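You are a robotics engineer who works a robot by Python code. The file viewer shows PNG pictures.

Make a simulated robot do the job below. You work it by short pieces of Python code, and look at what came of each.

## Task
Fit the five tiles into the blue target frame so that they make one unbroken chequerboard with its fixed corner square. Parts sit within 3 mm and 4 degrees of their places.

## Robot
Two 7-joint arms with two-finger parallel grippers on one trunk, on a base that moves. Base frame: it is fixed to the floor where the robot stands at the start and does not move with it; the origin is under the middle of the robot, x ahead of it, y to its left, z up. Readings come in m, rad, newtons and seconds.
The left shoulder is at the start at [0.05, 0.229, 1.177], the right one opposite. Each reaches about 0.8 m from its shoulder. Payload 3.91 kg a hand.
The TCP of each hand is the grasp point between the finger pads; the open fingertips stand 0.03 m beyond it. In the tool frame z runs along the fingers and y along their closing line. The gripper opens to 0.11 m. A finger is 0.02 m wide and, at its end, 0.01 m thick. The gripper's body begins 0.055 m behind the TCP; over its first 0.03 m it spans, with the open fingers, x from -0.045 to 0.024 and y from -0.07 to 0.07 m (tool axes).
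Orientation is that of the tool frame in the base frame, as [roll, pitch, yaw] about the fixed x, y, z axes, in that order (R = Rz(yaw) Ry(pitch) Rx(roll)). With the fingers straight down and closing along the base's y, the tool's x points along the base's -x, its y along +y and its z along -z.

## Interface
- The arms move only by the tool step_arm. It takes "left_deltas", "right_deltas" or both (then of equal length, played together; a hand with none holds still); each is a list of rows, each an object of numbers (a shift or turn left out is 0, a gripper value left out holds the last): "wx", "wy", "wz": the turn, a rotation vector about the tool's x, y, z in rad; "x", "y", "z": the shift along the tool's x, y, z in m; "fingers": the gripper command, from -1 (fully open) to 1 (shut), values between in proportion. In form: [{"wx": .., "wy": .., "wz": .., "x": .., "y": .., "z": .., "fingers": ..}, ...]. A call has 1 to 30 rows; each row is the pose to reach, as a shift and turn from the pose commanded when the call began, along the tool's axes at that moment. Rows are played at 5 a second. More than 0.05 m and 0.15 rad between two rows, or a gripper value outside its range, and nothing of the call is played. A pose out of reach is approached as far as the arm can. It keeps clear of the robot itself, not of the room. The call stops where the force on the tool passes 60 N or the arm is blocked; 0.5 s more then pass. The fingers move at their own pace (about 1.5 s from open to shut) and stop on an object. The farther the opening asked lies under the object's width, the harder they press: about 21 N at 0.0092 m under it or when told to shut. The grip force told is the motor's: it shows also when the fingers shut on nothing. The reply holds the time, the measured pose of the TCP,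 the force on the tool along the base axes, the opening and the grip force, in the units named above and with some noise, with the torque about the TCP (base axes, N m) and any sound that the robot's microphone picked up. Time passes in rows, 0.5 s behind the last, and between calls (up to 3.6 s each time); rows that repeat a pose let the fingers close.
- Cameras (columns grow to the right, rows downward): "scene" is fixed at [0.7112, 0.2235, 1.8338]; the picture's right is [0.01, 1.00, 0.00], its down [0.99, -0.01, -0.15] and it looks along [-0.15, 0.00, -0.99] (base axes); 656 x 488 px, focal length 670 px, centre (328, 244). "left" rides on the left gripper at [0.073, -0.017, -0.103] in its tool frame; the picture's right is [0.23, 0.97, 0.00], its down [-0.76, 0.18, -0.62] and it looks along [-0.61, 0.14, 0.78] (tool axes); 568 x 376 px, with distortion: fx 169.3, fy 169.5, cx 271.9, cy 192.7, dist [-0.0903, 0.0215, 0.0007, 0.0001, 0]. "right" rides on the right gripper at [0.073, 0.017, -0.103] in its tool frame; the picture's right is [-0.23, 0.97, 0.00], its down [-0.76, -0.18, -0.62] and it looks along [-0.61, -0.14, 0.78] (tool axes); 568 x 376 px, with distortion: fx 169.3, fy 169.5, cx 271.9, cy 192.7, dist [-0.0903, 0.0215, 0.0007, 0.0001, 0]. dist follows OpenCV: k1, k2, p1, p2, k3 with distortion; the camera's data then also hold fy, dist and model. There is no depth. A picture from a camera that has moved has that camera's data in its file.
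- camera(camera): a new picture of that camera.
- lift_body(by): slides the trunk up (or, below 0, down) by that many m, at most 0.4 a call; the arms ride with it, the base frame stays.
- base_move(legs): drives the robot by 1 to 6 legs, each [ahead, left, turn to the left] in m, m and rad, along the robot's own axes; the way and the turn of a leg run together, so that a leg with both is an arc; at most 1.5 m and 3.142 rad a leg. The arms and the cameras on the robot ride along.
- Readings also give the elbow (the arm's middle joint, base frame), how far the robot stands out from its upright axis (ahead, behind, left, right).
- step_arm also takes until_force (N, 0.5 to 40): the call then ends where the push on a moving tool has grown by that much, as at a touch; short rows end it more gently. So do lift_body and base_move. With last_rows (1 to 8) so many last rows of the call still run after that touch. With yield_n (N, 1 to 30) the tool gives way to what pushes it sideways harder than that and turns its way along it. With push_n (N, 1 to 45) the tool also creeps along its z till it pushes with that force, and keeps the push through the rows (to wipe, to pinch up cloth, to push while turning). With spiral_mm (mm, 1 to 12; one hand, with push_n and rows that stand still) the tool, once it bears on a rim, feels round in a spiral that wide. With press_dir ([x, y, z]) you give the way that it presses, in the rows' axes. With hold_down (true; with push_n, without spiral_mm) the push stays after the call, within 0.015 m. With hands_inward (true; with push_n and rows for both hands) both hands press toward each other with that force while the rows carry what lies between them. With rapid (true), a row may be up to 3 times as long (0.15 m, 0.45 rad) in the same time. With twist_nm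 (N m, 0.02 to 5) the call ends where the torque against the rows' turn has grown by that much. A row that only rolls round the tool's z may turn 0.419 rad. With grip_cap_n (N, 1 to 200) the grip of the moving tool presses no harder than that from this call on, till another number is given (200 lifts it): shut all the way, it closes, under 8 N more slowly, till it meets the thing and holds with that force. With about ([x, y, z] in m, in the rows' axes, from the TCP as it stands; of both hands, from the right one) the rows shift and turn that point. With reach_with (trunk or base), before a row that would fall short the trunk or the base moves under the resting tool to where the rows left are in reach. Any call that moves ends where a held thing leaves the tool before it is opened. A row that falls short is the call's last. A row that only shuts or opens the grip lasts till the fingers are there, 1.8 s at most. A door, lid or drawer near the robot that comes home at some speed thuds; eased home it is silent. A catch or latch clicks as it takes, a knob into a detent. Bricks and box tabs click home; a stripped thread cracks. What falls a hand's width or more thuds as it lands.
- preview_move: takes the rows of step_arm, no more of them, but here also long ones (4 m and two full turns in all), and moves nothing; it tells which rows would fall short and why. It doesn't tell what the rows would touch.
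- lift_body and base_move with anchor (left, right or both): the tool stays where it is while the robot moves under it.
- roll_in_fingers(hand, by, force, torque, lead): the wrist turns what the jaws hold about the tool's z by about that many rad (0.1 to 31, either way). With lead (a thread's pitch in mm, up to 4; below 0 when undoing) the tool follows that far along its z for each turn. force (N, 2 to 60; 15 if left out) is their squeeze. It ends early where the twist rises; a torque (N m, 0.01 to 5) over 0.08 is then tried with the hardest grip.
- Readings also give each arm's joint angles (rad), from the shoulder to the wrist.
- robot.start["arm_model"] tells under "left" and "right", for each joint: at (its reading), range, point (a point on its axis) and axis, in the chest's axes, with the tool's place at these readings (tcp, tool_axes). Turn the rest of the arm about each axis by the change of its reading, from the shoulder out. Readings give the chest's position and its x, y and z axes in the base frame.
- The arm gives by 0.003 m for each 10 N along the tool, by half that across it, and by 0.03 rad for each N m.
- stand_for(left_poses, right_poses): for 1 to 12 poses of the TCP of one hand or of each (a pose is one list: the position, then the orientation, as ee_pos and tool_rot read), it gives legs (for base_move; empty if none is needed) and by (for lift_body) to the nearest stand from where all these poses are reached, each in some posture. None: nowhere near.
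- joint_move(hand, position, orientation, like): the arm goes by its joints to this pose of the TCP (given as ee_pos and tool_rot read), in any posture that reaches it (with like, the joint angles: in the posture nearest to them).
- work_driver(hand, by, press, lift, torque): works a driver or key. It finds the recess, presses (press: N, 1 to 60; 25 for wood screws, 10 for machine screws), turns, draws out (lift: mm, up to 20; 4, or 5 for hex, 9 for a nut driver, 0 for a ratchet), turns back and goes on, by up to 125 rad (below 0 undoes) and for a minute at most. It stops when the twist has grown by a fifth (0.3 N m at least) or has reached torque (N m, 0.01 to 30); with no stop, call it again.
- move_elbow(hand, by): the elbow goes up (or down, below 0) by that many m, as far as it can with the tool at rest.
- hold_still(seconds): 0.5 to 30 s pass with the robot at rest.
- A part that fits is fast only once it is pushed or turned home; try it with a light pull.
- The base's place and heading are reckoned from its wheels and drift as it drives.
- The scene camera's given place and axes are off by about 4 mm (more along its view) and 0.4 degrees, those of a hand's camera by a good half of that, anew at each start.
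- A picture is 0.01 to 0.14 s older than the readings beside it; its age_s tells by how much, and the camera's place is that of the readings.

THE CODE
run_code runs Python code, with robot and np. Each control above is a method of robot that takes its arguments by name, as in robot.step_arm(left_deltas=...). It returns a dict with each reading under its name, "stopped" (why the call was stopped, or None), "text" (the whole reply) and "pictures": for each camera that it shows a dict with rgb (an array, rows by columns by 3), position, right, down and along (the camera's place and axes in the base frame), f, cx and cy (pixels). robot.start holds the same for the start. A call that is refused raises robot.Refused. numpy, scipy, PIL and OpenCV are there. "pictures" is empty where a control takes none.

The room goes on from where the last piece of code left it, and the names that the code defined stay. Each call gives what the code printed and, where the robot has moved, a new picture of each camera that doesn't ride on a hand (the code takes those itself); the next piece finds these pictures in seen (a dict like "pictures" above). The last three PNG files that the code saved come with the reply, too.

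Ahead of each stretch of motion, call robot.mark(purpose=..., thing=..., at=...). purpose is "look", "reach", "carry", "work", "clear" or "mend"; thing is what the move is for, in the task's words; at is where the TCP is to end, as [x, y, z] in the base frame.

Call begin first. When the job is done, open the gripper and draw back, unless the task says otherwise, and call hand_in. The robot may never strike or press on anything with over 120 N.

Request:
begin()

```text
The code runs in /workdir/runs/start0.
clock: 0.0
left_ee_pos: [0.4089, 0.4288, 1.1543]
left_tool_rot: [3.142, 0.0, -3.141]
left_contact_force: [-0.7, 0.5, 0.2]
left_ft_torque: [-0.02, 0.01, -0.01]
left_finger_gap: 0.1098
left_finger_force: 0.0
left_joint angles: [-0.283, 2.124, 0.377, 1.646, 2.101, -1.574, 0.26]
left_elbow: [0.1135, 0.49, 1.3301]
right_ee_pos: [0.4449, -0.0504, 1.1702]
right_tool_rot: [3.141, 0.0, -3.141]
right_contact_force: [0.2, -0.4, 0.0]
right_ft_torque: [-0.02, -0.02, -0.01]
right_finger_gap: 0.11
right_finger_force: 0.0
right_joint angles: [1.829, 0.333, -1.328, 1.513, -1.332, 1.902, -1.892]
right_elbow: [0.3385, -0.313, 1.2584]
trunk travel left (down, up): [-0.397, 0.106]
robot x, y, heading: [-0.0024, 0.0026, 0.003]
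stands out: [0.49, 0.295, 0.557, 0.378]
chest position: [0.0003, -0.0002, 1.1765]
chest axes: [[1.0, 0.0, 0.0], [0.0, 1.0, 0.0], [0.0, 0.0, 1.0]]
at 0 s; pictures: scene
```

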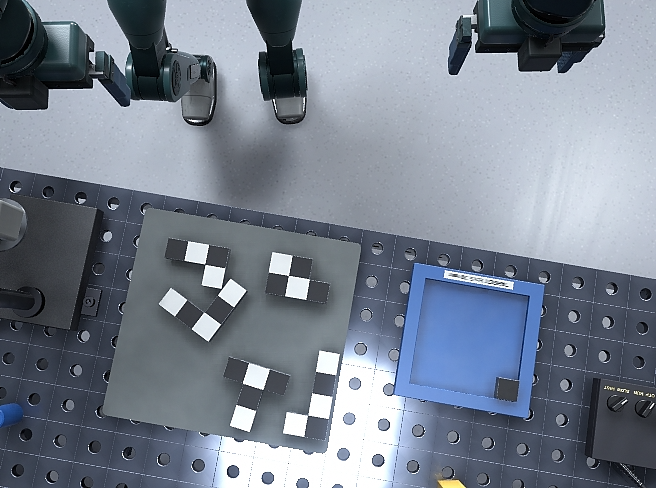

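```python
from PIL import Image
import cv2
print(robot.start.keys())
print(robot.start['text'])
print(robot.start['arm_model'])
s=robot.camera(camera='scene')
P=s['pictures']['scene']
print({k:v for k,v in P.items() if k!='rgb'})
im=Image.fromarray(P['rgb'])
im.crop((90,190,570,470)).resize((1920,1120),Image.LANCZOS).save('a.png')
for c in ['left','right']:
    r=robot.camera(camera=c)
    p=r['pictures'][c]
    print({k:v for k,v in p.items() if k!='rgb'})
    Image.fromarray(p['rgb']).resize((1136,752),Image.LANCZOS).save(c+'.png')
```

```text
dict_keys(['stopped', 'text', 'clock', 'left_ee_pos', 'left_tool_rot', 'left_contact_force', 'left_ft_torque', 'left_finger_gap', 'left_finger_force', 'left_joint angles', 'left_elbow', 'right_ee_pos', 'right_tool_rot', 'right_contact_force', 'right_ft_torque', 'right_finger_gap', 'right_finger_force', 'right_joint angles', 'right_elbow', 'trunk travel left (down, up)', 'robot x, y, heading', 'stands out', 'chest position', 'chest axes', 'pictures', 'arm_model'])
clock: 0.0
left_ee_pos: [0.4089, 0.4288, 1.1543]
left_tool_rot: [3.142, 0.0, -3.141]
left_contact_force: [-0.7, 0.5, 0.2]
left_ft_torque: [-0.02, 0.01, -0.01]
left_finger_gap: 0.1098
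left_finger_force: 0.0
left_joint angles: [-0.283, 2.124, 0.377, 1.646, 2.101, -1.574, 0.26]
left_elbow: [0.1135, 0.49, 1.3301]
right_ee_pos: [0.4449, -0.0504, 1.1702]
right_tool_rot: [3.141, 0.0, -3.141]
right_contact_force: [0.2, -0.4, 0.0]
right_ft_torque: [-0.02, -0.02, -0.01]
right_finger_gap: 0.11
right_finger_force: 0.0
right_joint angles: [1.829, 0.333, -1.328, 1.513, -1.332, 1.902, -1.892]
right_elbow: [0.3385, -0.313, 1.2584]
trunk travel left (down, up): [-0.397, 0.106]
robot x, y, heading: [-0.0024, 0.0026, 0.003]
stands out: [0.49, 0.295, 0.557, 0.378]
chest position: [0.0003, -0.0002, 1.1765]
chest axes: [[1.0, 0.0, 0.0], [0.0, 1.0, 0.0], [0.0, 0.0, 1.0]]
{'left': {'at': [-0.28309, 2.12354, 0.37717, 1.64672, 2.10103, -1.57359, 0.2604], 'range': [[-1.15192, 2.96706], [-0.40143, 2.56563], [-2.56563, 2.56563], [0.03491, 2.51327], [-2.86234, 2.86234], [-2.00713, 2.00713], [-3.00197, 3.00197]], 'point': [[0.05, 0.1646, 0.0], [0.05, 0.229, 0.0], [0.0636, 0.3081, 0.0469], [0.1151, 0.489, 0.1571], [0.2123, 0.4809, 0.1675], [0.4094, 0.4285, 0.1681], [0.4094, 0.4285, 0.1131]], 'axis': [[0.0, -1.0, 0.0], [0.9602, 0.0, -0.2793], [-0.1467, -0.8511, -0.5042], [0.1326, 0.4882, -0.8626], [-0.9663, 0.2573, -0.0029], [-0.2573, -0.9663, -0.0001], [-0.0002, -0.0001, 1.0]], 'slides': [False, False, False, False, False, False, False], 'tcp': [0.4094, 0.4285, -0.0219], 'tool_axes': [[-1.0, -0.0002, -0.0002], [-0.0002, 1.0, 0.0001], [0.0002, 0.0001, -1.0]]}, 'right': {'at': [1.82963, 0.33353, -1.3282, 1.51337, -1.33204, 1.90293, -1.89141], 'range': [[-1.15192, 2.96706], [-0.40143, 2.56563], [-2.56563, 2.56563], [0.03491, 2.51327], [-2.86234, 2.86234], [-2.00713, 2.00713], [-3.00197, 3.00197]], 'point': [[0.05, -0.1646, 0.0], [0.05, -0.229, 0.0], [0.1349, -0.2595, 0.0225], [0.3381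, -0.3122, 0.0813], [0.3846, -0.2337, 0.1171], [0.4454, -0.0507, 0.1838], [0.4454, -0.0506, 0.1288]], 'axis': [[0.0, -1.0, 0.0], [0.256, 0.0, -0.9667], [0.9134, -0.3274, 0.2419], [-0.3246, -0.227, 0.9182], [0.2978, 0.8969, 0.327], [-0.949, 0.3152, 0.0], [0.0003, 0.0008, -1.0]], 'slides': [False, False, False, False, False, False, False], 'tcp': [0.4454, -0.0505, -0.0062], 'tool_axes': [[-1.0, 0.0001, -0.0003], [0.0001, 1.0, 0.0008], [0.0003, 0.0008, -1.0]]}}
{'position': array([0.7112, 0.2235, 1.8338]), 'right': array([0.0137, 0.9999, 0.    ]), 'down': array([ 0.989 , -0.0136, -0.147 ]), 'along': array([-0.147 ,  0.002 , -0.9891]), 'f': 670.4, 'cx': 328.0, 'cy': 244.0, 'age_s': 0.08}
{'position': array([0.3368, 0.4112, 1.2581]), 'right': array([-2.269e-01,  9.739e-01, -8.000e-04]), 'down': array([0.7608, 0.1778, 0.6241]), 'along': array([ 0.6079,  0.1411, -0.7813]), 'f': 169.3, 'cx': 271.9, 'cy': 192.7, 'fy': 169.5, 'dist': array([-0.0903,  0.0215,  0.0007,  0.0001,  0.    ]), 'model': 'radial', 'age_s': 0.025}
{'position': array([ 0.3728, -0.0351,  1.2724]), 'right': array([0.2279, 0.9737, 0.0012]), 'down': array([ 0.7611, -0.1789,  0.6235]), 'along': array([ 0.6072, -0.1412, -0.7819]), 'f': 169.3, 'cx': 271.9, 'cy': 192.7, 'fy': 169.5, 'dist': array([-0.0903,  0.0215,  0.0007,  0.0001,  0.    ]), 'model': 'radial', 'age_s': 0.03}
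at 0 s; pictures: a.png, left.png, right.png
```

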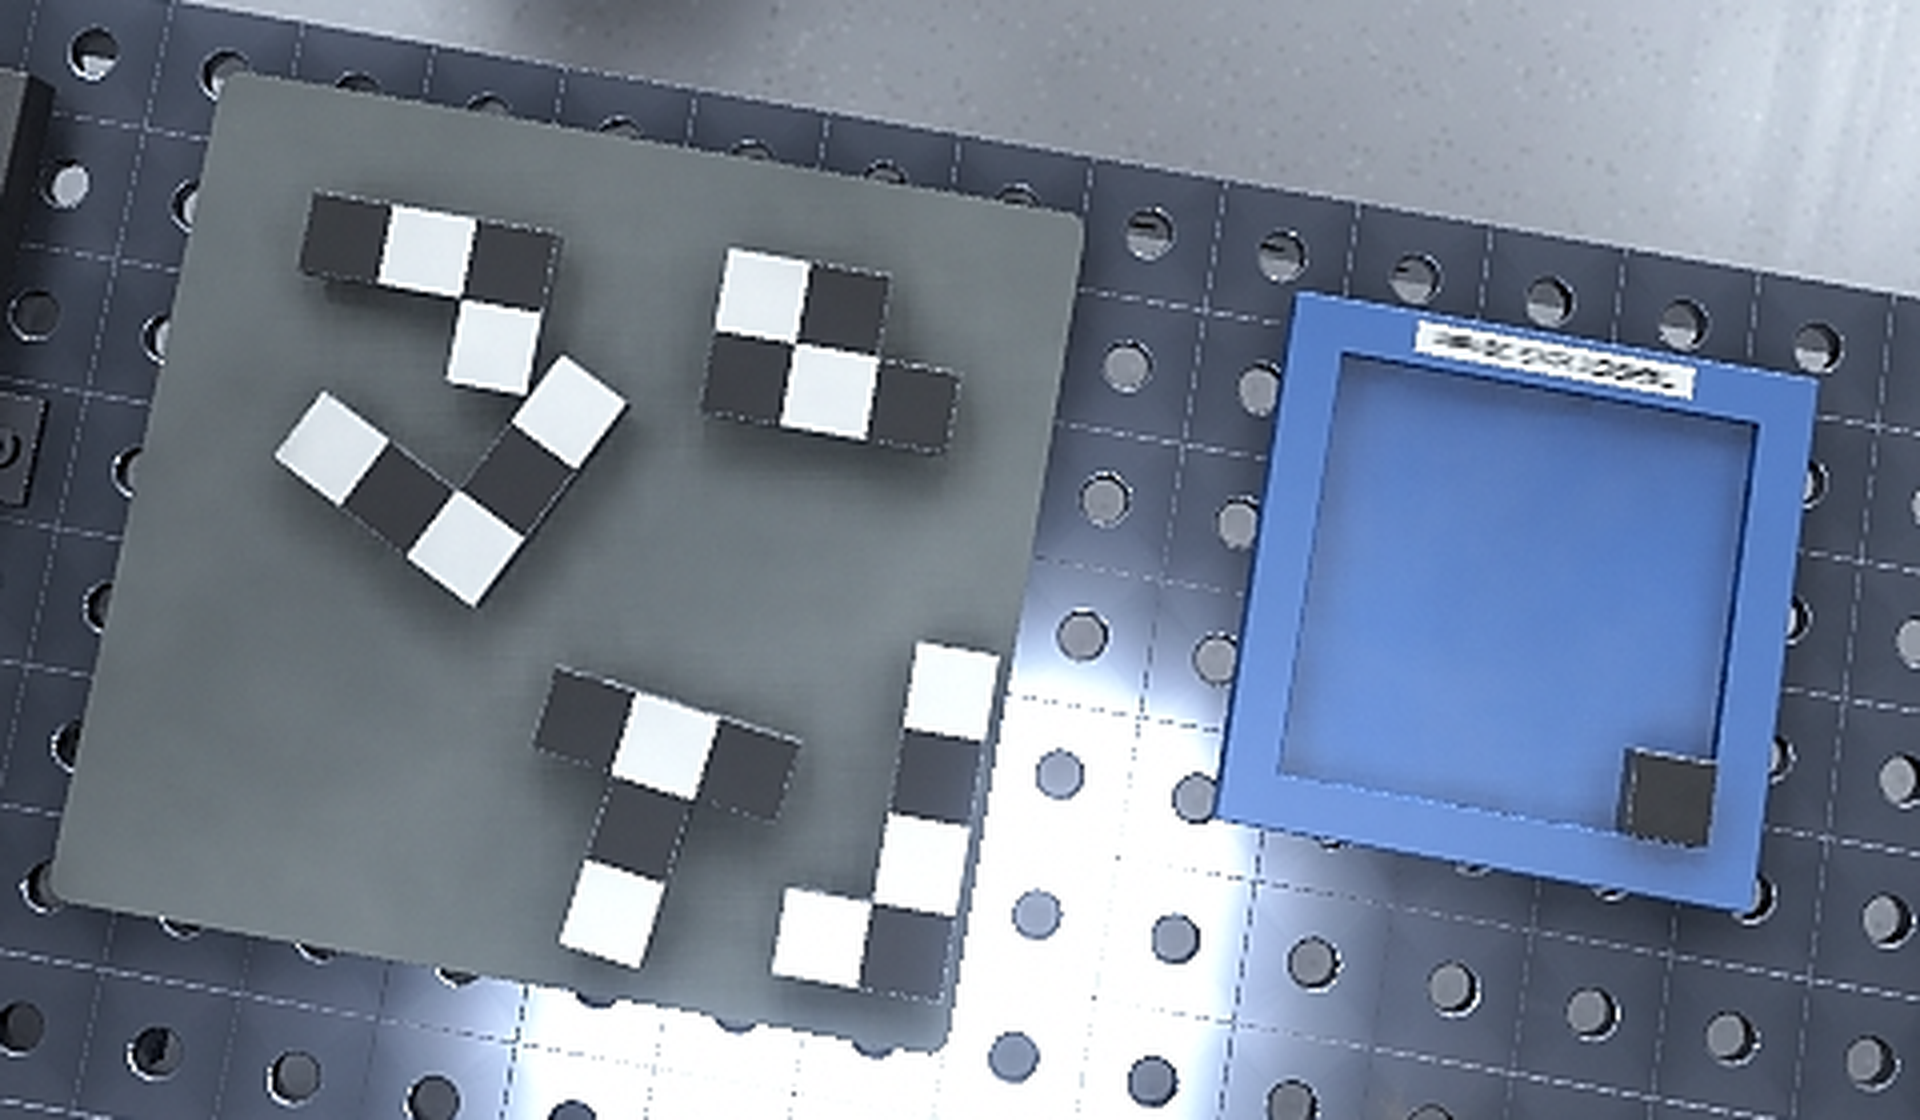

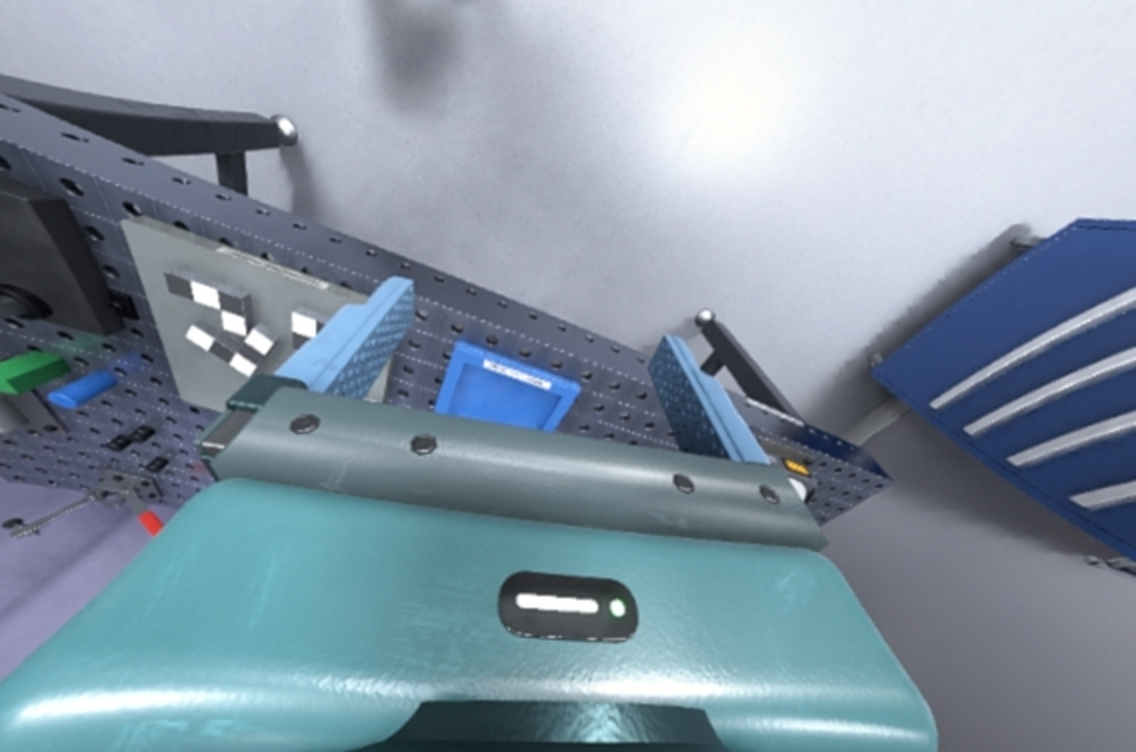

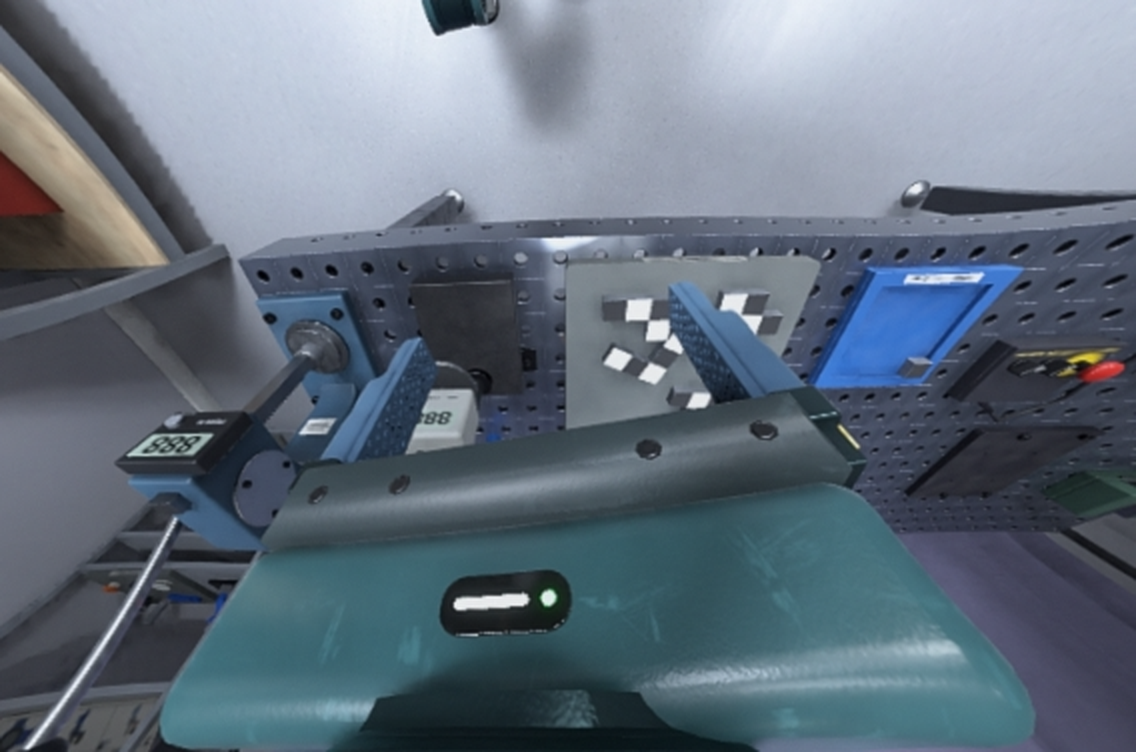

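```python
def grab(c,n=8):
    acc=None
    for i in range(n):
        p=robot.camera(camera=c)['pictures'][c]
        acc=p['rgb'].astype(float) if acc is None else acc+p['rgb']
    p=dict(p); p['avg']=acc/n
    return p
S0=grab('scene',12); L0=grab('left',8); R0=grab('right',8)
def crop(p,box,k,name,gamma=1.0):
    a=p['avg'] if 'avg' in p else p['rgb'].astype(float)
    a=255*(a/255)**gamma
    x0,y0,x1,y1=box
    b=cv2.resize(a[y0:y1,x0:x1].astype(np.float32),None,fx=k,fy=k,interpolation=cv2.INTER_CUBIC)
    b=np.clip(b,0,255).astype(np.uint8)
    if name: Image.fromarray(b).save(name)
    return b
crop(S0,(380,250,560,430),7,'a.png')
crop(R0,(275,115,525,225),7,'b.png',0.8)
crop(L0,(50,95,300,225),7,'c.png',0.8)
print(robot.camera(camera='scene')['text'])
tiles={
'L4':{(0,0):1,(0,1):0,(0,2):1,(1,2):0},
'P':{(0,0):0,(0,1):1,(1,0):1,(1,1):0,(1,2):1},
'V':{(0,2):0,(1,2):1,(2,2):0,(2,1):1,(2,0):0},
'T':{(0,0):1,(0,1):0,(0,2):1,(1,1):1,(2,1):0},
'L5':{(0,1):0,(1,1):1,(2,1):0,(3,1):1,(3,0):0}}
def rot(c,k):
    r,cc=c
    for i in range(k): r,cc=-cc,r   # +90deg about base z (row=x, col=y)
    return r,cc
pl={}
for n,t in tiles.items():
    pl[n]=[]
    for k in range(4):
        for dr in range(-5,10):
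            for dc in range(-5,10):
                cs={(rot(c,k)[0]+dr,rot(c,k)[1]+dc):v for c,v in t.items()}
                if all(0<=r<5 and 0<=c<5 and (r,c)!=(4,4) and ((r+c)%2==0)==bool(v) for (r,c),v in cs.items()):
                    pl[n].append((k,dr,dc,frozenset(cs)))
sols=[]
def rec(i,used,cur):
    names=list(tiles)
    if i==5: sols.append(dict(cur)); return
    for p in pl[names[i]]:
        if not used&p[3]: rec(i+1,used|p[3],cur+[(names[i],p)])
rec(0,frozenset(),[])
for s in sols:
    g=[['##']*5 for _ in range(5)]
    for n,p in s.items():
        for r,c in p[3]: g[r][c]=n.ljust(2)
    print({n:p[:3] for n,p in s.items()})
    print('\n'.join(' '.join(r) for r in g))
```

```text
taken
{'L4': (1, 2, 0), 'P': (3, 1, 2), 'V': (0, 1, 2), 'T': (0, 0, 2), 'L5': (3, 3, 3)}
L4 L4 T  T  T 
L4 P  P  T  V 
L4 P  P  T  V 
L5 P  V  V  V 
L5 L5 L5 L5 ##
at 0 s; pictures: a.png, b.png, c.png
```

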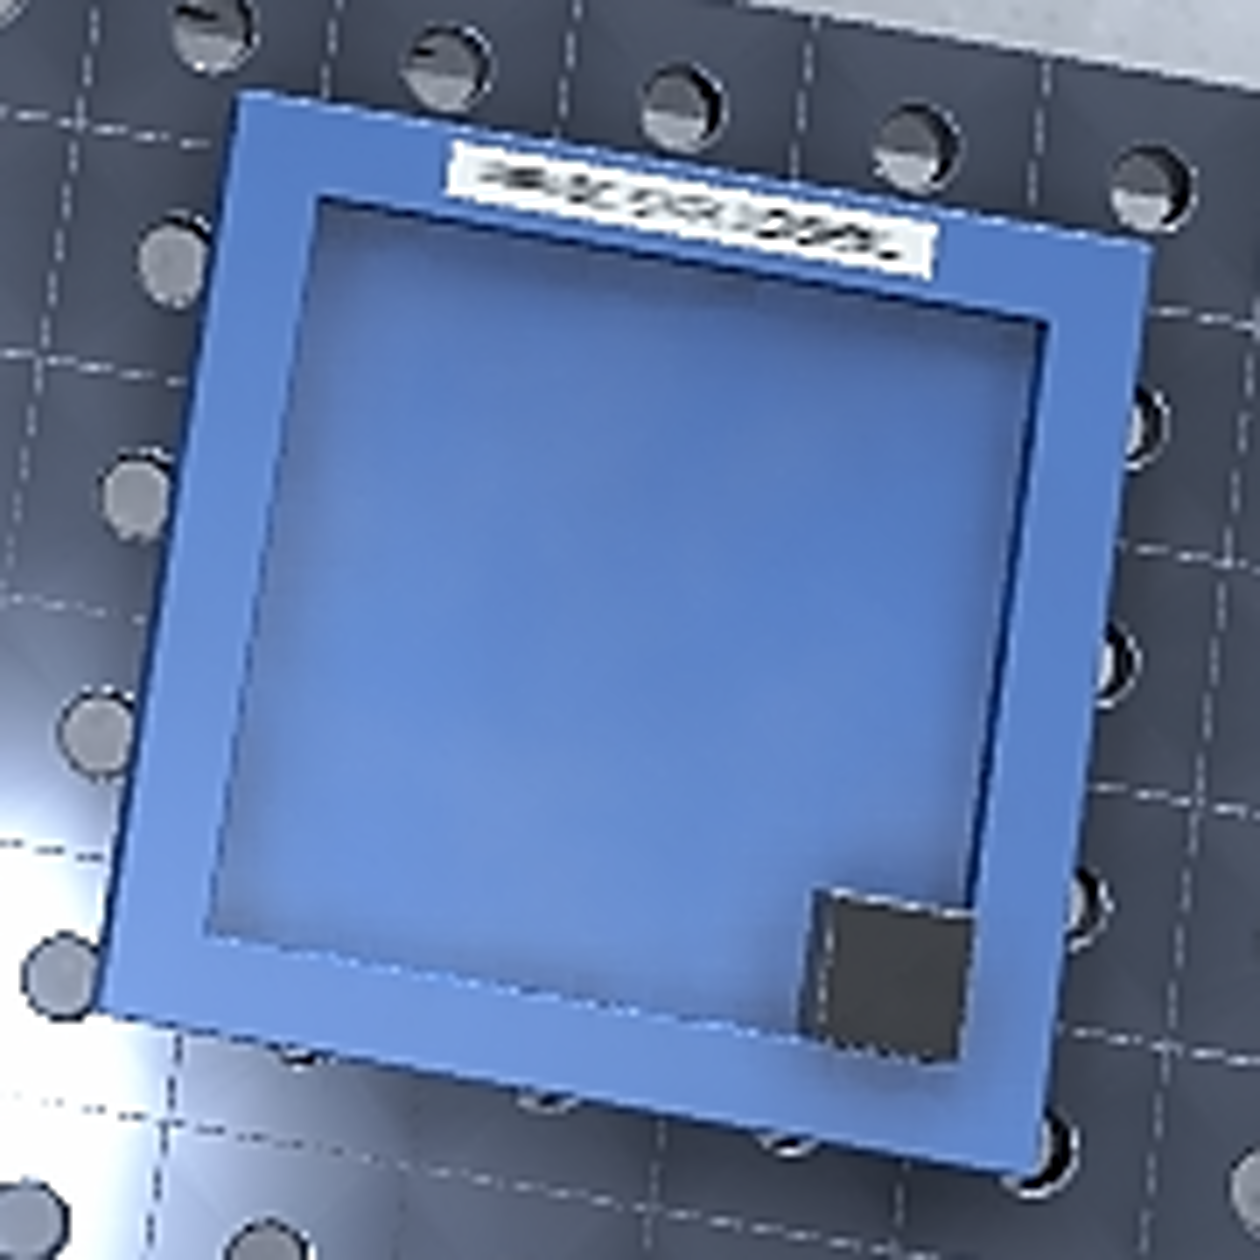

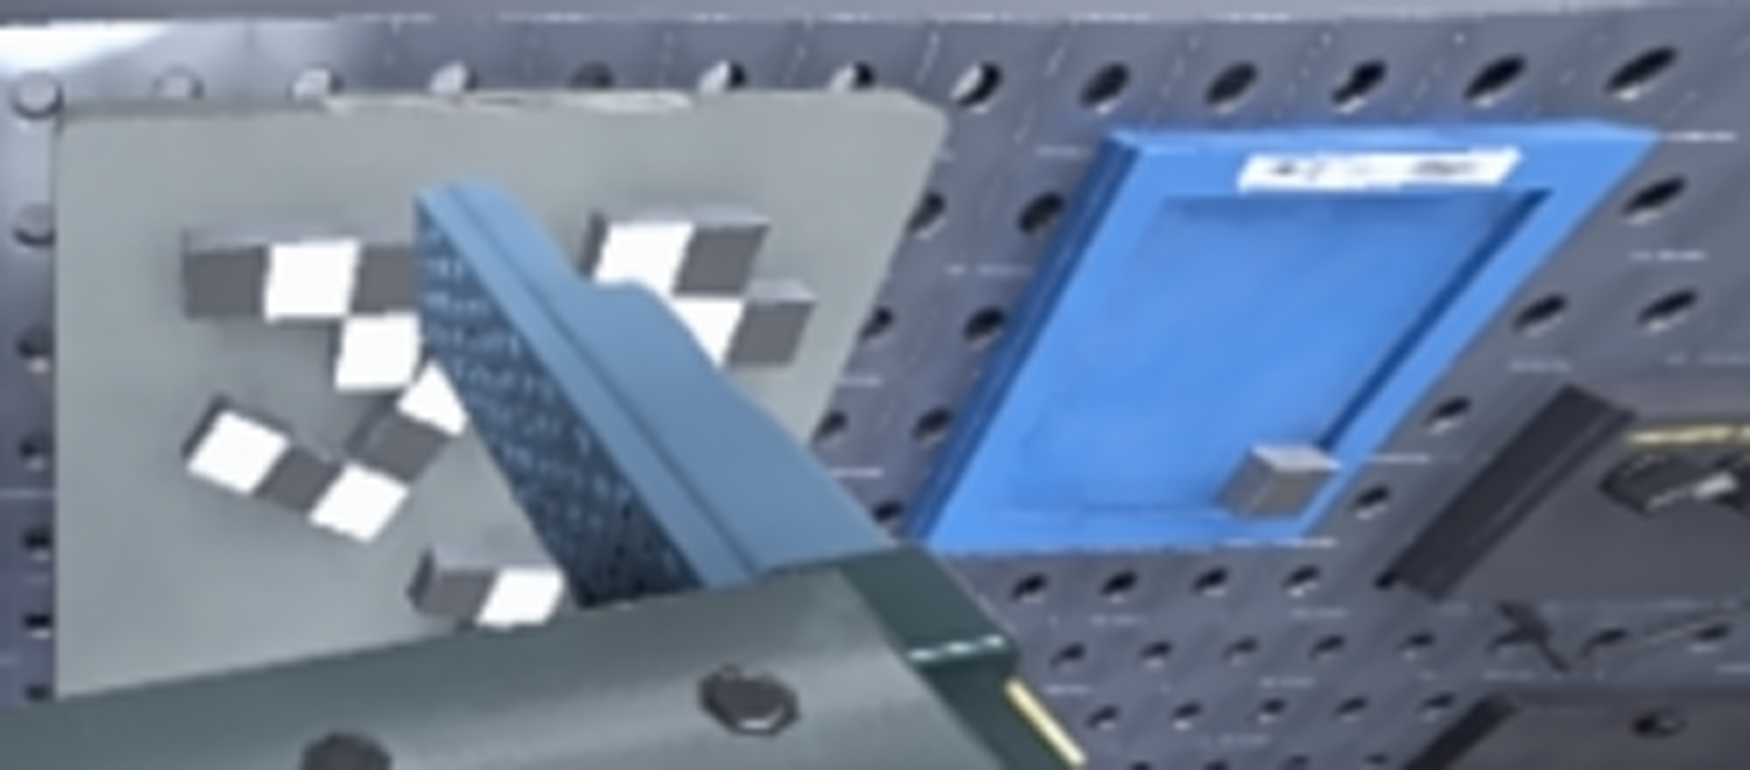

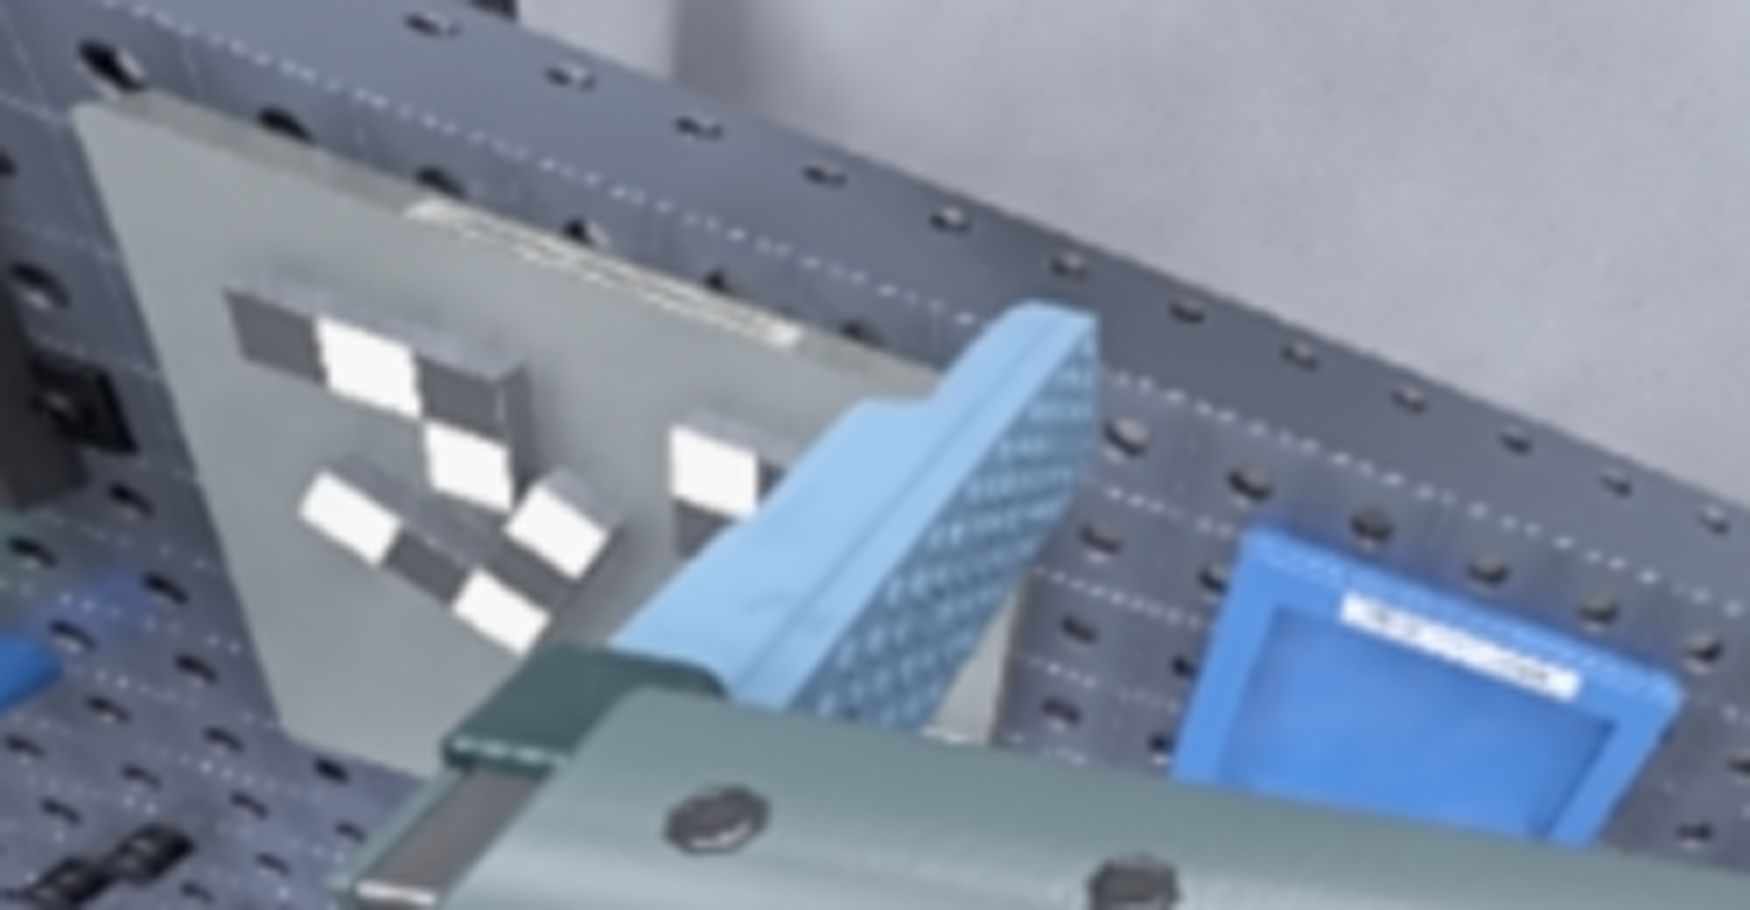

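```python
from scipy.spatial.transform import Rotation as Rot
from scipy.optimize import least_squares
from scipy import ndimage as ndi
def camR(p): 
    M=np.array([p['right'],p['down'],p['along']],float)
    u,s,vt=np.linalg.svd(M); return u@vt
def proj(p,X,R=None,C=None):
    R=camR(p) if R is None else R; C=np.array(p['position']) if C is None else C
    X=np.atleast_2d(X); q=(X-C)@R.T
    x=q[:,0]/q[:,2]; y=q[:,1]/q[:,2]
    if 'dist' in p:
        k1,k2,p1,p2,k3=p['dist']; r2=x*x+y*y; d=1+k1*r2+k2*r2*r2+k3*r2**3
        x,y=x*d+2*p1*x*y+p2*(r2+2*x*x), y*d+p1*(r2+2*y*y)+2*p2*x*y
    return np.stack([p['f']*x+p['cx'],p.get('fy',p['f'])*y+p['cy']],1)
def ray(p,uv,R=None):
    R=camR(p) if R is None else R
    uv=np.atleast_2d(np.array(uv,float))
    x0=(uv[:,0]-p['cx'])/p['f']; y0=(uv[:,1]-p['cy'])/p.get('fy',p['f']); x,y=x0.copy(),y0.copy()
    if 'dist' in p:
        k1,k2,p1,p2,k3=p['dist']
        for i in range(40):
            r2=x*x+y*y; d=1+k1*r2+k2*r2*r2+k3*r2**3
            x,y=(x0-(2*p1*x*y+p2*(r2+2*x*x)))/d,(y0-(p1*(r2+2*y*y)+2*p2*x*y))/d
    d=np.stack([x,y,np.ones_like(x)],1)@R
    return d/np.linalg.norm(d,axis=1,keepdims=True)
def onz(p,uv,z,R=None,C=None):
    C=np.array(p['position']) if C is None else C
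    d=ray(p,uv,R); return C+d*((z-C[2])/d[:,2])[:,None]
def tri(obs):
    A=np.zeros((3,3)); b=np.zeros(3)
    for p,uv in obs:
        d=ray(p,uv)[0]; M=np.eye(3)-np.outer(d,d); A+=M; b+=M@np.array(p['position'])
    X=np.linalg.solve(A,b)
    return X,[np.round(proj(p,X)[0]-uv,1) for p,uv in obs]
def uc(x0,y0,k): return lambda X,Y:np.array([x0+(X+.5)/k-.5,y0+(Y+.5)/k-.5])
s_=uc(90,190,4); r_=uc(275,115,7); l_=uc(50,95,7); f_=uc(380,250,7)
cor={'L4a':(s_(393,206),r_(270,241),l_(317,316)),'L4b':(s_(477,217),r_(360,238),l_(405,346)),'L4c':(s_(464,298),r_(348,316),l_(420,418)),'L4d':(s_(378,286),r_(264,318),l_(333,385)),
'Va':(s_(324,392),r_(227,410),l_(328,471)),'Vb':(s_(388,441),r_(289,444),l_(400,523)),'Vc':(s_(340,504),r_(248,495),l_(375,567)),'Vd':(s_(275,456),r_(186,461),l_(301,512)),
'Pa':(s_(730,249),r_(610,225),l_(672,425)),'Pb':(s_(809,260),r_(694,222),l_(756,455)),
'mat0':(s_(222,72),r_(57,122),l_(72,108)),'mat1':(s_(1085,213),r_(950,113),None),
'fo0':(f_(240,92),r_(1143,146),l_(1251,552)),'fo1':(f_(1155,245),r_(1660,133),l_(1685,692)),'fo3':(f_(103,1012),r_(926,552),None),'fo2':(f_(1035,1178),r_(1305,540),None),
'fi0':(f_(318,196),r_(1165,200),l_(1275,603)),'fi1':(f_(1052,320),r_(1553,190),l_(1620,722)),
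'k0':(f_(833,892),r_(1280,472),None),'k1':(f_(977,915),r_(1338,468),None)}
np.set_printoptions(precision=4,suppress=True,linewidth=160)
for n,(a,b,c) in cor.items():
    print(n,*tri([(p,u) for p,u in zip((S0,R0,L0),(a,b,c)) if u is not None]))
```

```text
L4a [0.5634 0.0247 0.886 ] [array([-0.3, -0. ]), array([0.1, 0.1]), array([ 0.1, -0.1])]
L4b [0.5678 0.0551 0.8884] [array([-0.3, -0.3]), array([0. , 0.1]), array([0.3, 0.1])]
L4c [0.5971 0.0501 0.888 ] [array([-0.8, -0. ]), array([ 0.2, -0.2]), array([0.3, 0.1])]
L4d [0.5918 0.0197 0.8861] [array([-0.4, -0.2]), array([-0. , -0.3]), array([0.3, 0.4])]
Va [0.6297 0.0021 0.8857] [array([0.2, 0. ]), array([-0. ,  0.1]), array([-0.1, -0.1])]
Vb [0.6477 0.0246 0.8882] [array([-0.4,  0.1]), array([ 0.1, -0.3]), array([0. , 0.2])]
Vc [0.6698 0.0075 0.8889] [array([-1. ,  0.3]), array([0.5, 0.1]), array([ 0.1, -0.3])]
Vd [ 0.6514 -0.0159  0.8852] [array([-0.5, -0.4]), array([0.2, 0.5]), array([ 0.4, -0.3])]
Pa [0.5812 0.1443 0.8867] [array([-0.9,  0.4]), array([ 0.4, -0.4]), array([0.2, 0.1])]
Pb [0.586  0.1735 0.8879] [array([-0.2,  0.6]), array([ 0.3, -0.2]), array([-0.2, -0.1])]
mat0 [ 0.5116 -0.0405  0.8715] [array([0.6, 0.6]), array([0.1, 0.5]), array([-0.9, -1. ])]
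mat1 [0.5693 0.2714 0.8724] [array([-1.2,  1.4]), array([ 1. , -0.9])]
fo0 [0.599  0.3497 0.8704] [array([0.3, 1.3]), array([ 0.8, -0.3]), array([-0.5, -0.5])]
fo1 [0.633  0.5356 0.8688] [array([-0.9,  1.3]), array([ 1.2, -1.7]), array([-0.1,  0.8])]
fo3 [0.7836 0.3142 0.8728] [array([-0.9,  0.8]), array([ 0.5, -0.3])]
fo2 [0.8183 0.4989 0.8743] [array([-0.7,  0.7]), array([ 0.5, -0.3])]
fi0 [0.6206 0.3628 0.8734] [array([-0.9,  1. ]), array([ 0.7, -0.7]), array([0. , 0.1])]
fi1 [0.649  0.5117 0.8725] [array([-1.3,  1.7]), array([ 1.8, -0.9]), array([ 0. , -0.1])]
k0 [0.7625 0.4585 0.8823] [array([-1.4,  1.5]), array([ 1.1, -0.6])]
k1 [0.7678 0.4872 0.8804] [array([-1.6,  1.8]), array([ 1.3, -0.7])]
at 0 s; pictures: none, as the robot has not moved
```

```python
crop(R0,(0,90,300,376),5,'a.png',0.7)
crop(S0,(0,150,200,488),4,'b.png',0.6)
crop(L0,(0,30,160,300),5,'c.png',0.7)
zt=0.858
print('edge',onz(S0,[(0,168),(328,224),(655,279)],zt))
print('feet',onz(S0,[(198,125),(290,124)],0.03), onz(S0,[(160,100),(282,100)],0.45))
print('col base',onz(S0,[(25,300)],0.88), onz(R0,[(240,190)],0.88))
print('gauge base',onz(R0,[(157,172)],0.88))
print('legs',onz(R0,[(226,99),(457,96)],0.0),onz(L0,[(143,65),(352,159)],0.0))
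```

```text
edge [[ 0.4445 -0.2638  0.858 ]
 [ 0.5363  0.2259  0.858 ]
 [ 0.6244  0.7022  0.858 ]]
feet [[ 0.1021 -0.1314  0.03  ]
 [ 0.1027  0.1256  0.03  ]] [[ 0.1868 -0.1315  0.45  ]
 [ 0.1904  0.1315  0.45  ]]
col base [[ 0.644  -0.2061  0.88  ]] [[ 0.6463 -0.1948  0.88  ]]
gauge base [[ 0.5315 -0.4026  0.88  ]]
legs [[ 0.4929 -0.3837  0.    ]
 [ 0.8083  1.2078  0.    ]] [[ 0.5017 -0.3813  0.    ]
 [ 0.8115  1.2094  0.    ]]
at 0 s; pictures: a.png, b.png, c.png
```

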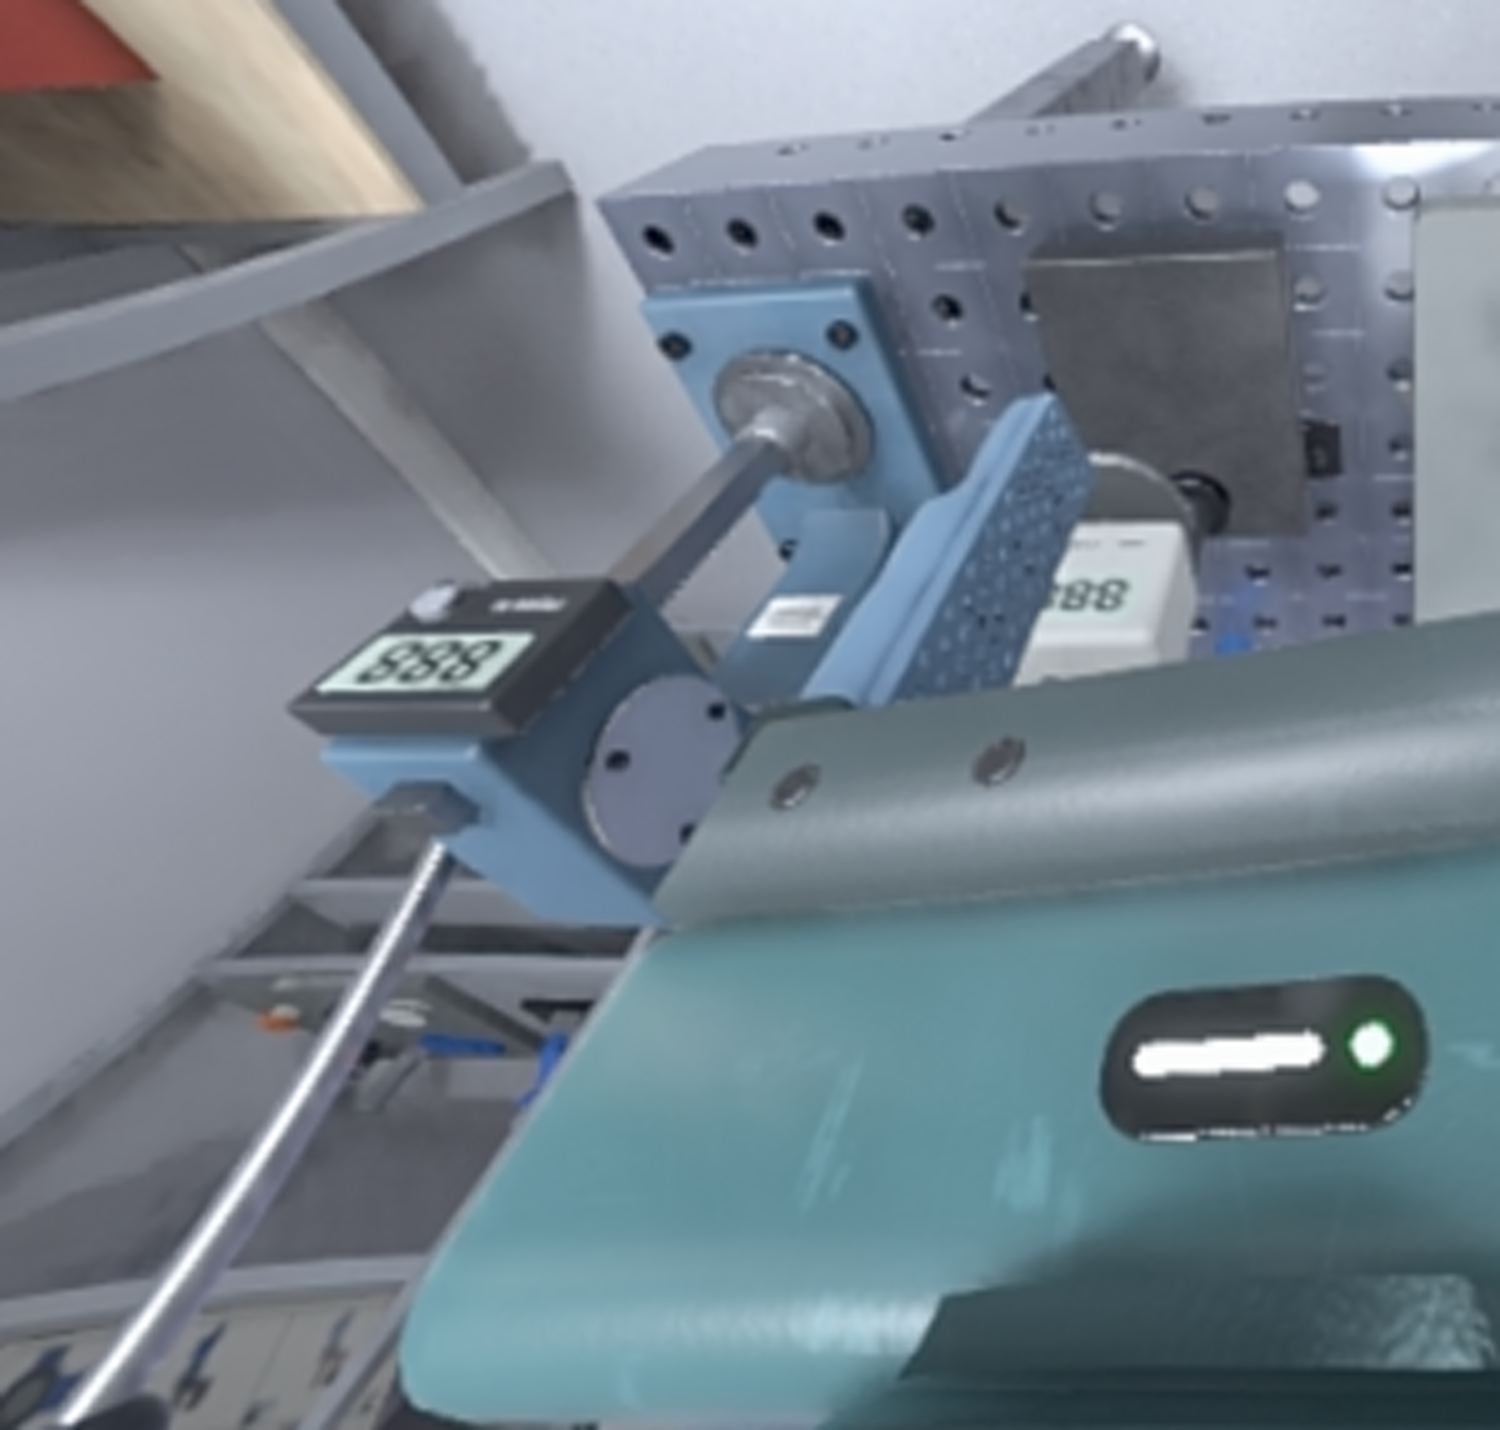

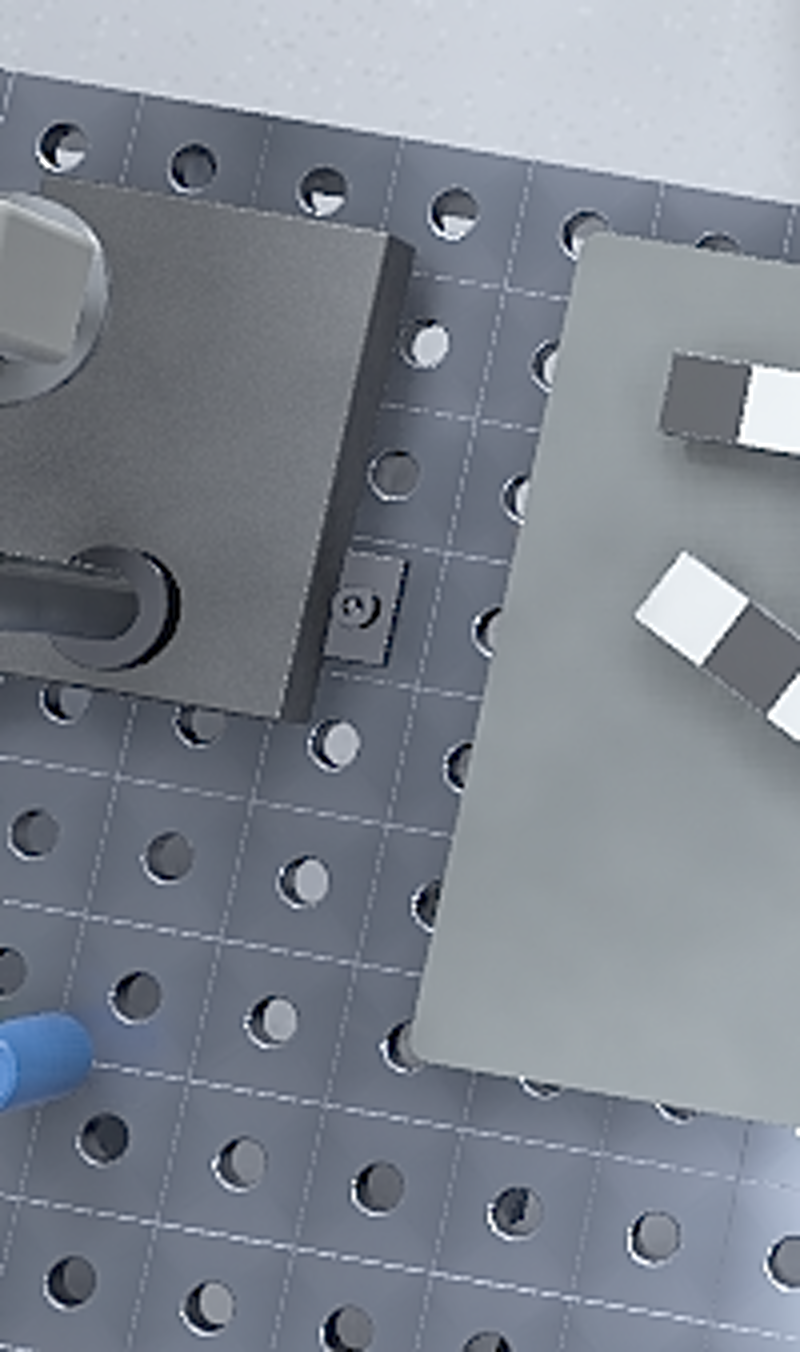

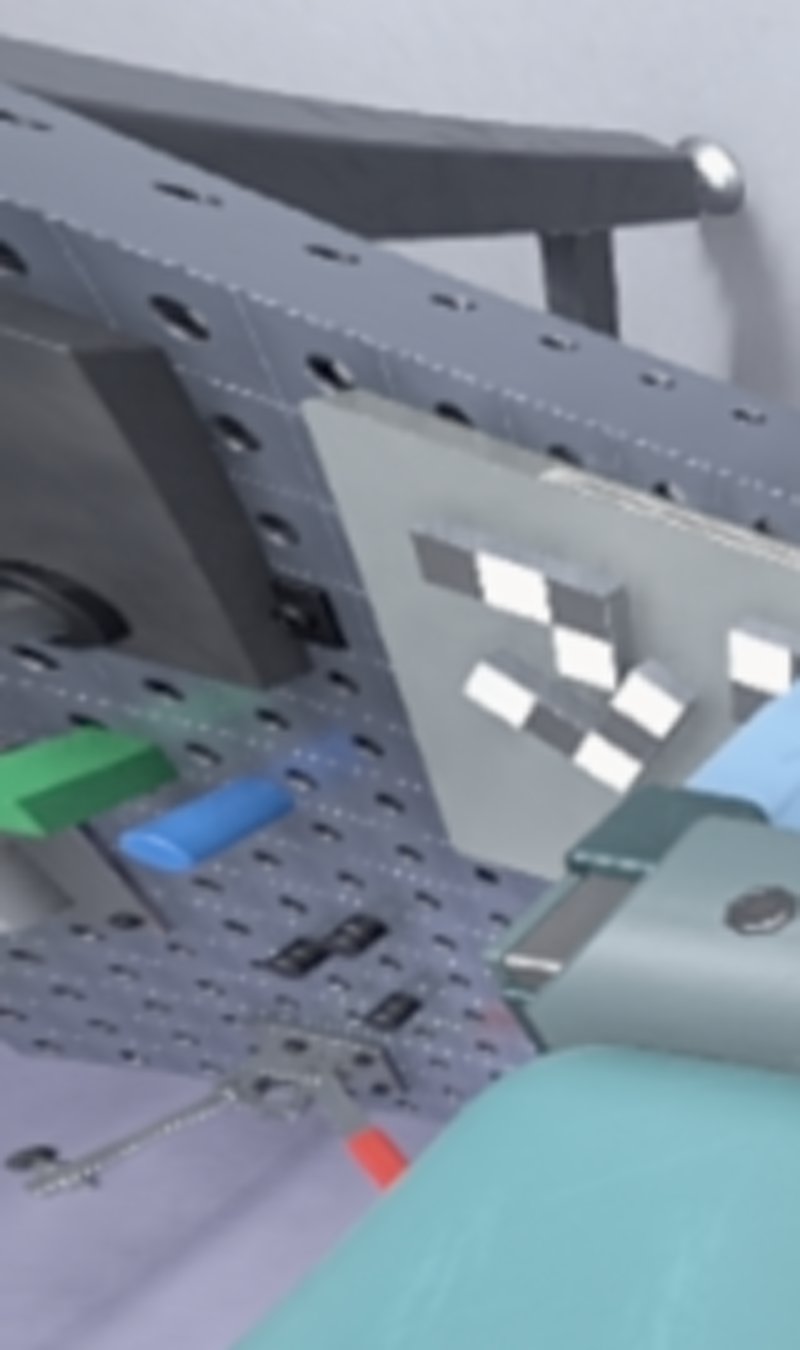

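```python
st=robot.start
def poseT(r,h='right'):
    T=np.eye(4); T[:3,:3]=Rot.from_euler('xyz',r[h+'_tool_rot']).as_matrix(); T[:3,3]=r[h+'_ee_pos']; return T
T0=poseT(st)
print(st['right_ee_pos'],st['right_tool_rot'],R0['position'])
print('cam in tool',T0[:3,:3].T@(R0['position']-T0[:3,3]), camR(R0)@T0[:3,:3])
for i in range(4):
    r=robot.camera(camera='right'); p=r['pictures']['right']; print(list(r.keys()),[repr(float(x)) for x in p['position']],p['right'],p['along'])
def overlay(p,box,k,name,segs=(),pts=(),gamma=0.8):
    b=np.ascontiguousarray(crop(p,box,k,None,gamma))
    tf=lambda uv:np.round(((np.array(uv)-box[:2]+.5)*k-.5)*16).astype(np.int32)
    for s,c in segs: cv2.polylines(b,[tf(s)],False,c,1,cv2.LINE_AA,4)
    for s,c in pts:
        for q in np.atleast_2d(s): cv2.circle(b,tuple(int(v) for v in tf(q)),32,c,-1,cv2.LINE_AA,4)
    Image.fromarray(b).save(name)
def tw(T,X): return np.atleast_2d(X)@T[:3,:3].T+T[:3,3]
segs=[]
for s in (-1,1):
    X=np.array([[.01,s*.055,-.055],[.01,s*.055,.03],[-.01,s*.055,.03],[-.01,s*.055,-.055]])
    segs.append((proj(R0,tw(T0,X)),(255,0,0)))
    X=np.array([[.01,s*.055,.03],[.01,s*.065,.03],[.01,s*.065,-.055]])
    segs.append((proj(R0,tw(T0,X)),(255,255,0)))
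overlay(R0,(140,120,440,260),6,'a.png',segs)
print('ram top',[onz(R0,[(84,250)],z) for z in (1.1,1.15,1.2)], ray(R0,[(14,374)]))
print('dial',tri([(S0,(15,240)),(R0,(231,222))]))
```

```text
[0.4449, -0.0504, 1.1702] [3.141, 0.0, -3.141] [ 0.3728 -0.0351  1.2724]
cam in tool [ 0.0721  0.0154 -0.1022] [[-0.2285  0.9735 -0.0006]
 [-0.761  -0.179  -0.6236]
 [-0.6072 -0.142   0.7818]]
['stopped', 'text', 'taken', 'pictures'] ['0.3728', '-0.0351', '1.2724'] [0.2279 0.9737 0.0012] [ 0.6072 -0.1412 -0.7819]
['stopped', 'text', 'taken', 'pictures'] ['0.3728', '-0.0351', '1.2724'] [0.2279 0.9737 0.0012] [ 0.6072 -0.1412 -0.7819]
['stopped', 'text', 'taken', 'pictures'] ['0.3728', '-0.0351', '1.2724'] [0.2279 0.9737 0.0012] [ 0.6072 -0.1412 -0.7819]
['stopped', 'text', 'taken', 'pictures'] ['0.3728', '-0.0351', '1.2724'] [0.2279 0.9737 0.0012] [ 0.6072 -0.1412 -0.7819]
ram top [array([[ 0.5634, -0.4702,  1.1   ]]), array([[ 0.5082, -0.344 ,  1.15  ]]), array([[ 0.4529, -0.2178,  1.2   ]])] [[ 0.5012 -0.8643 -0.0429]]
dial (array([ 0.5847, -0.1518,  1.0603]), [array([-9.8, -1.4]), array([ 5.4, -2.2])])
at 0 s; pictures: a.png
```

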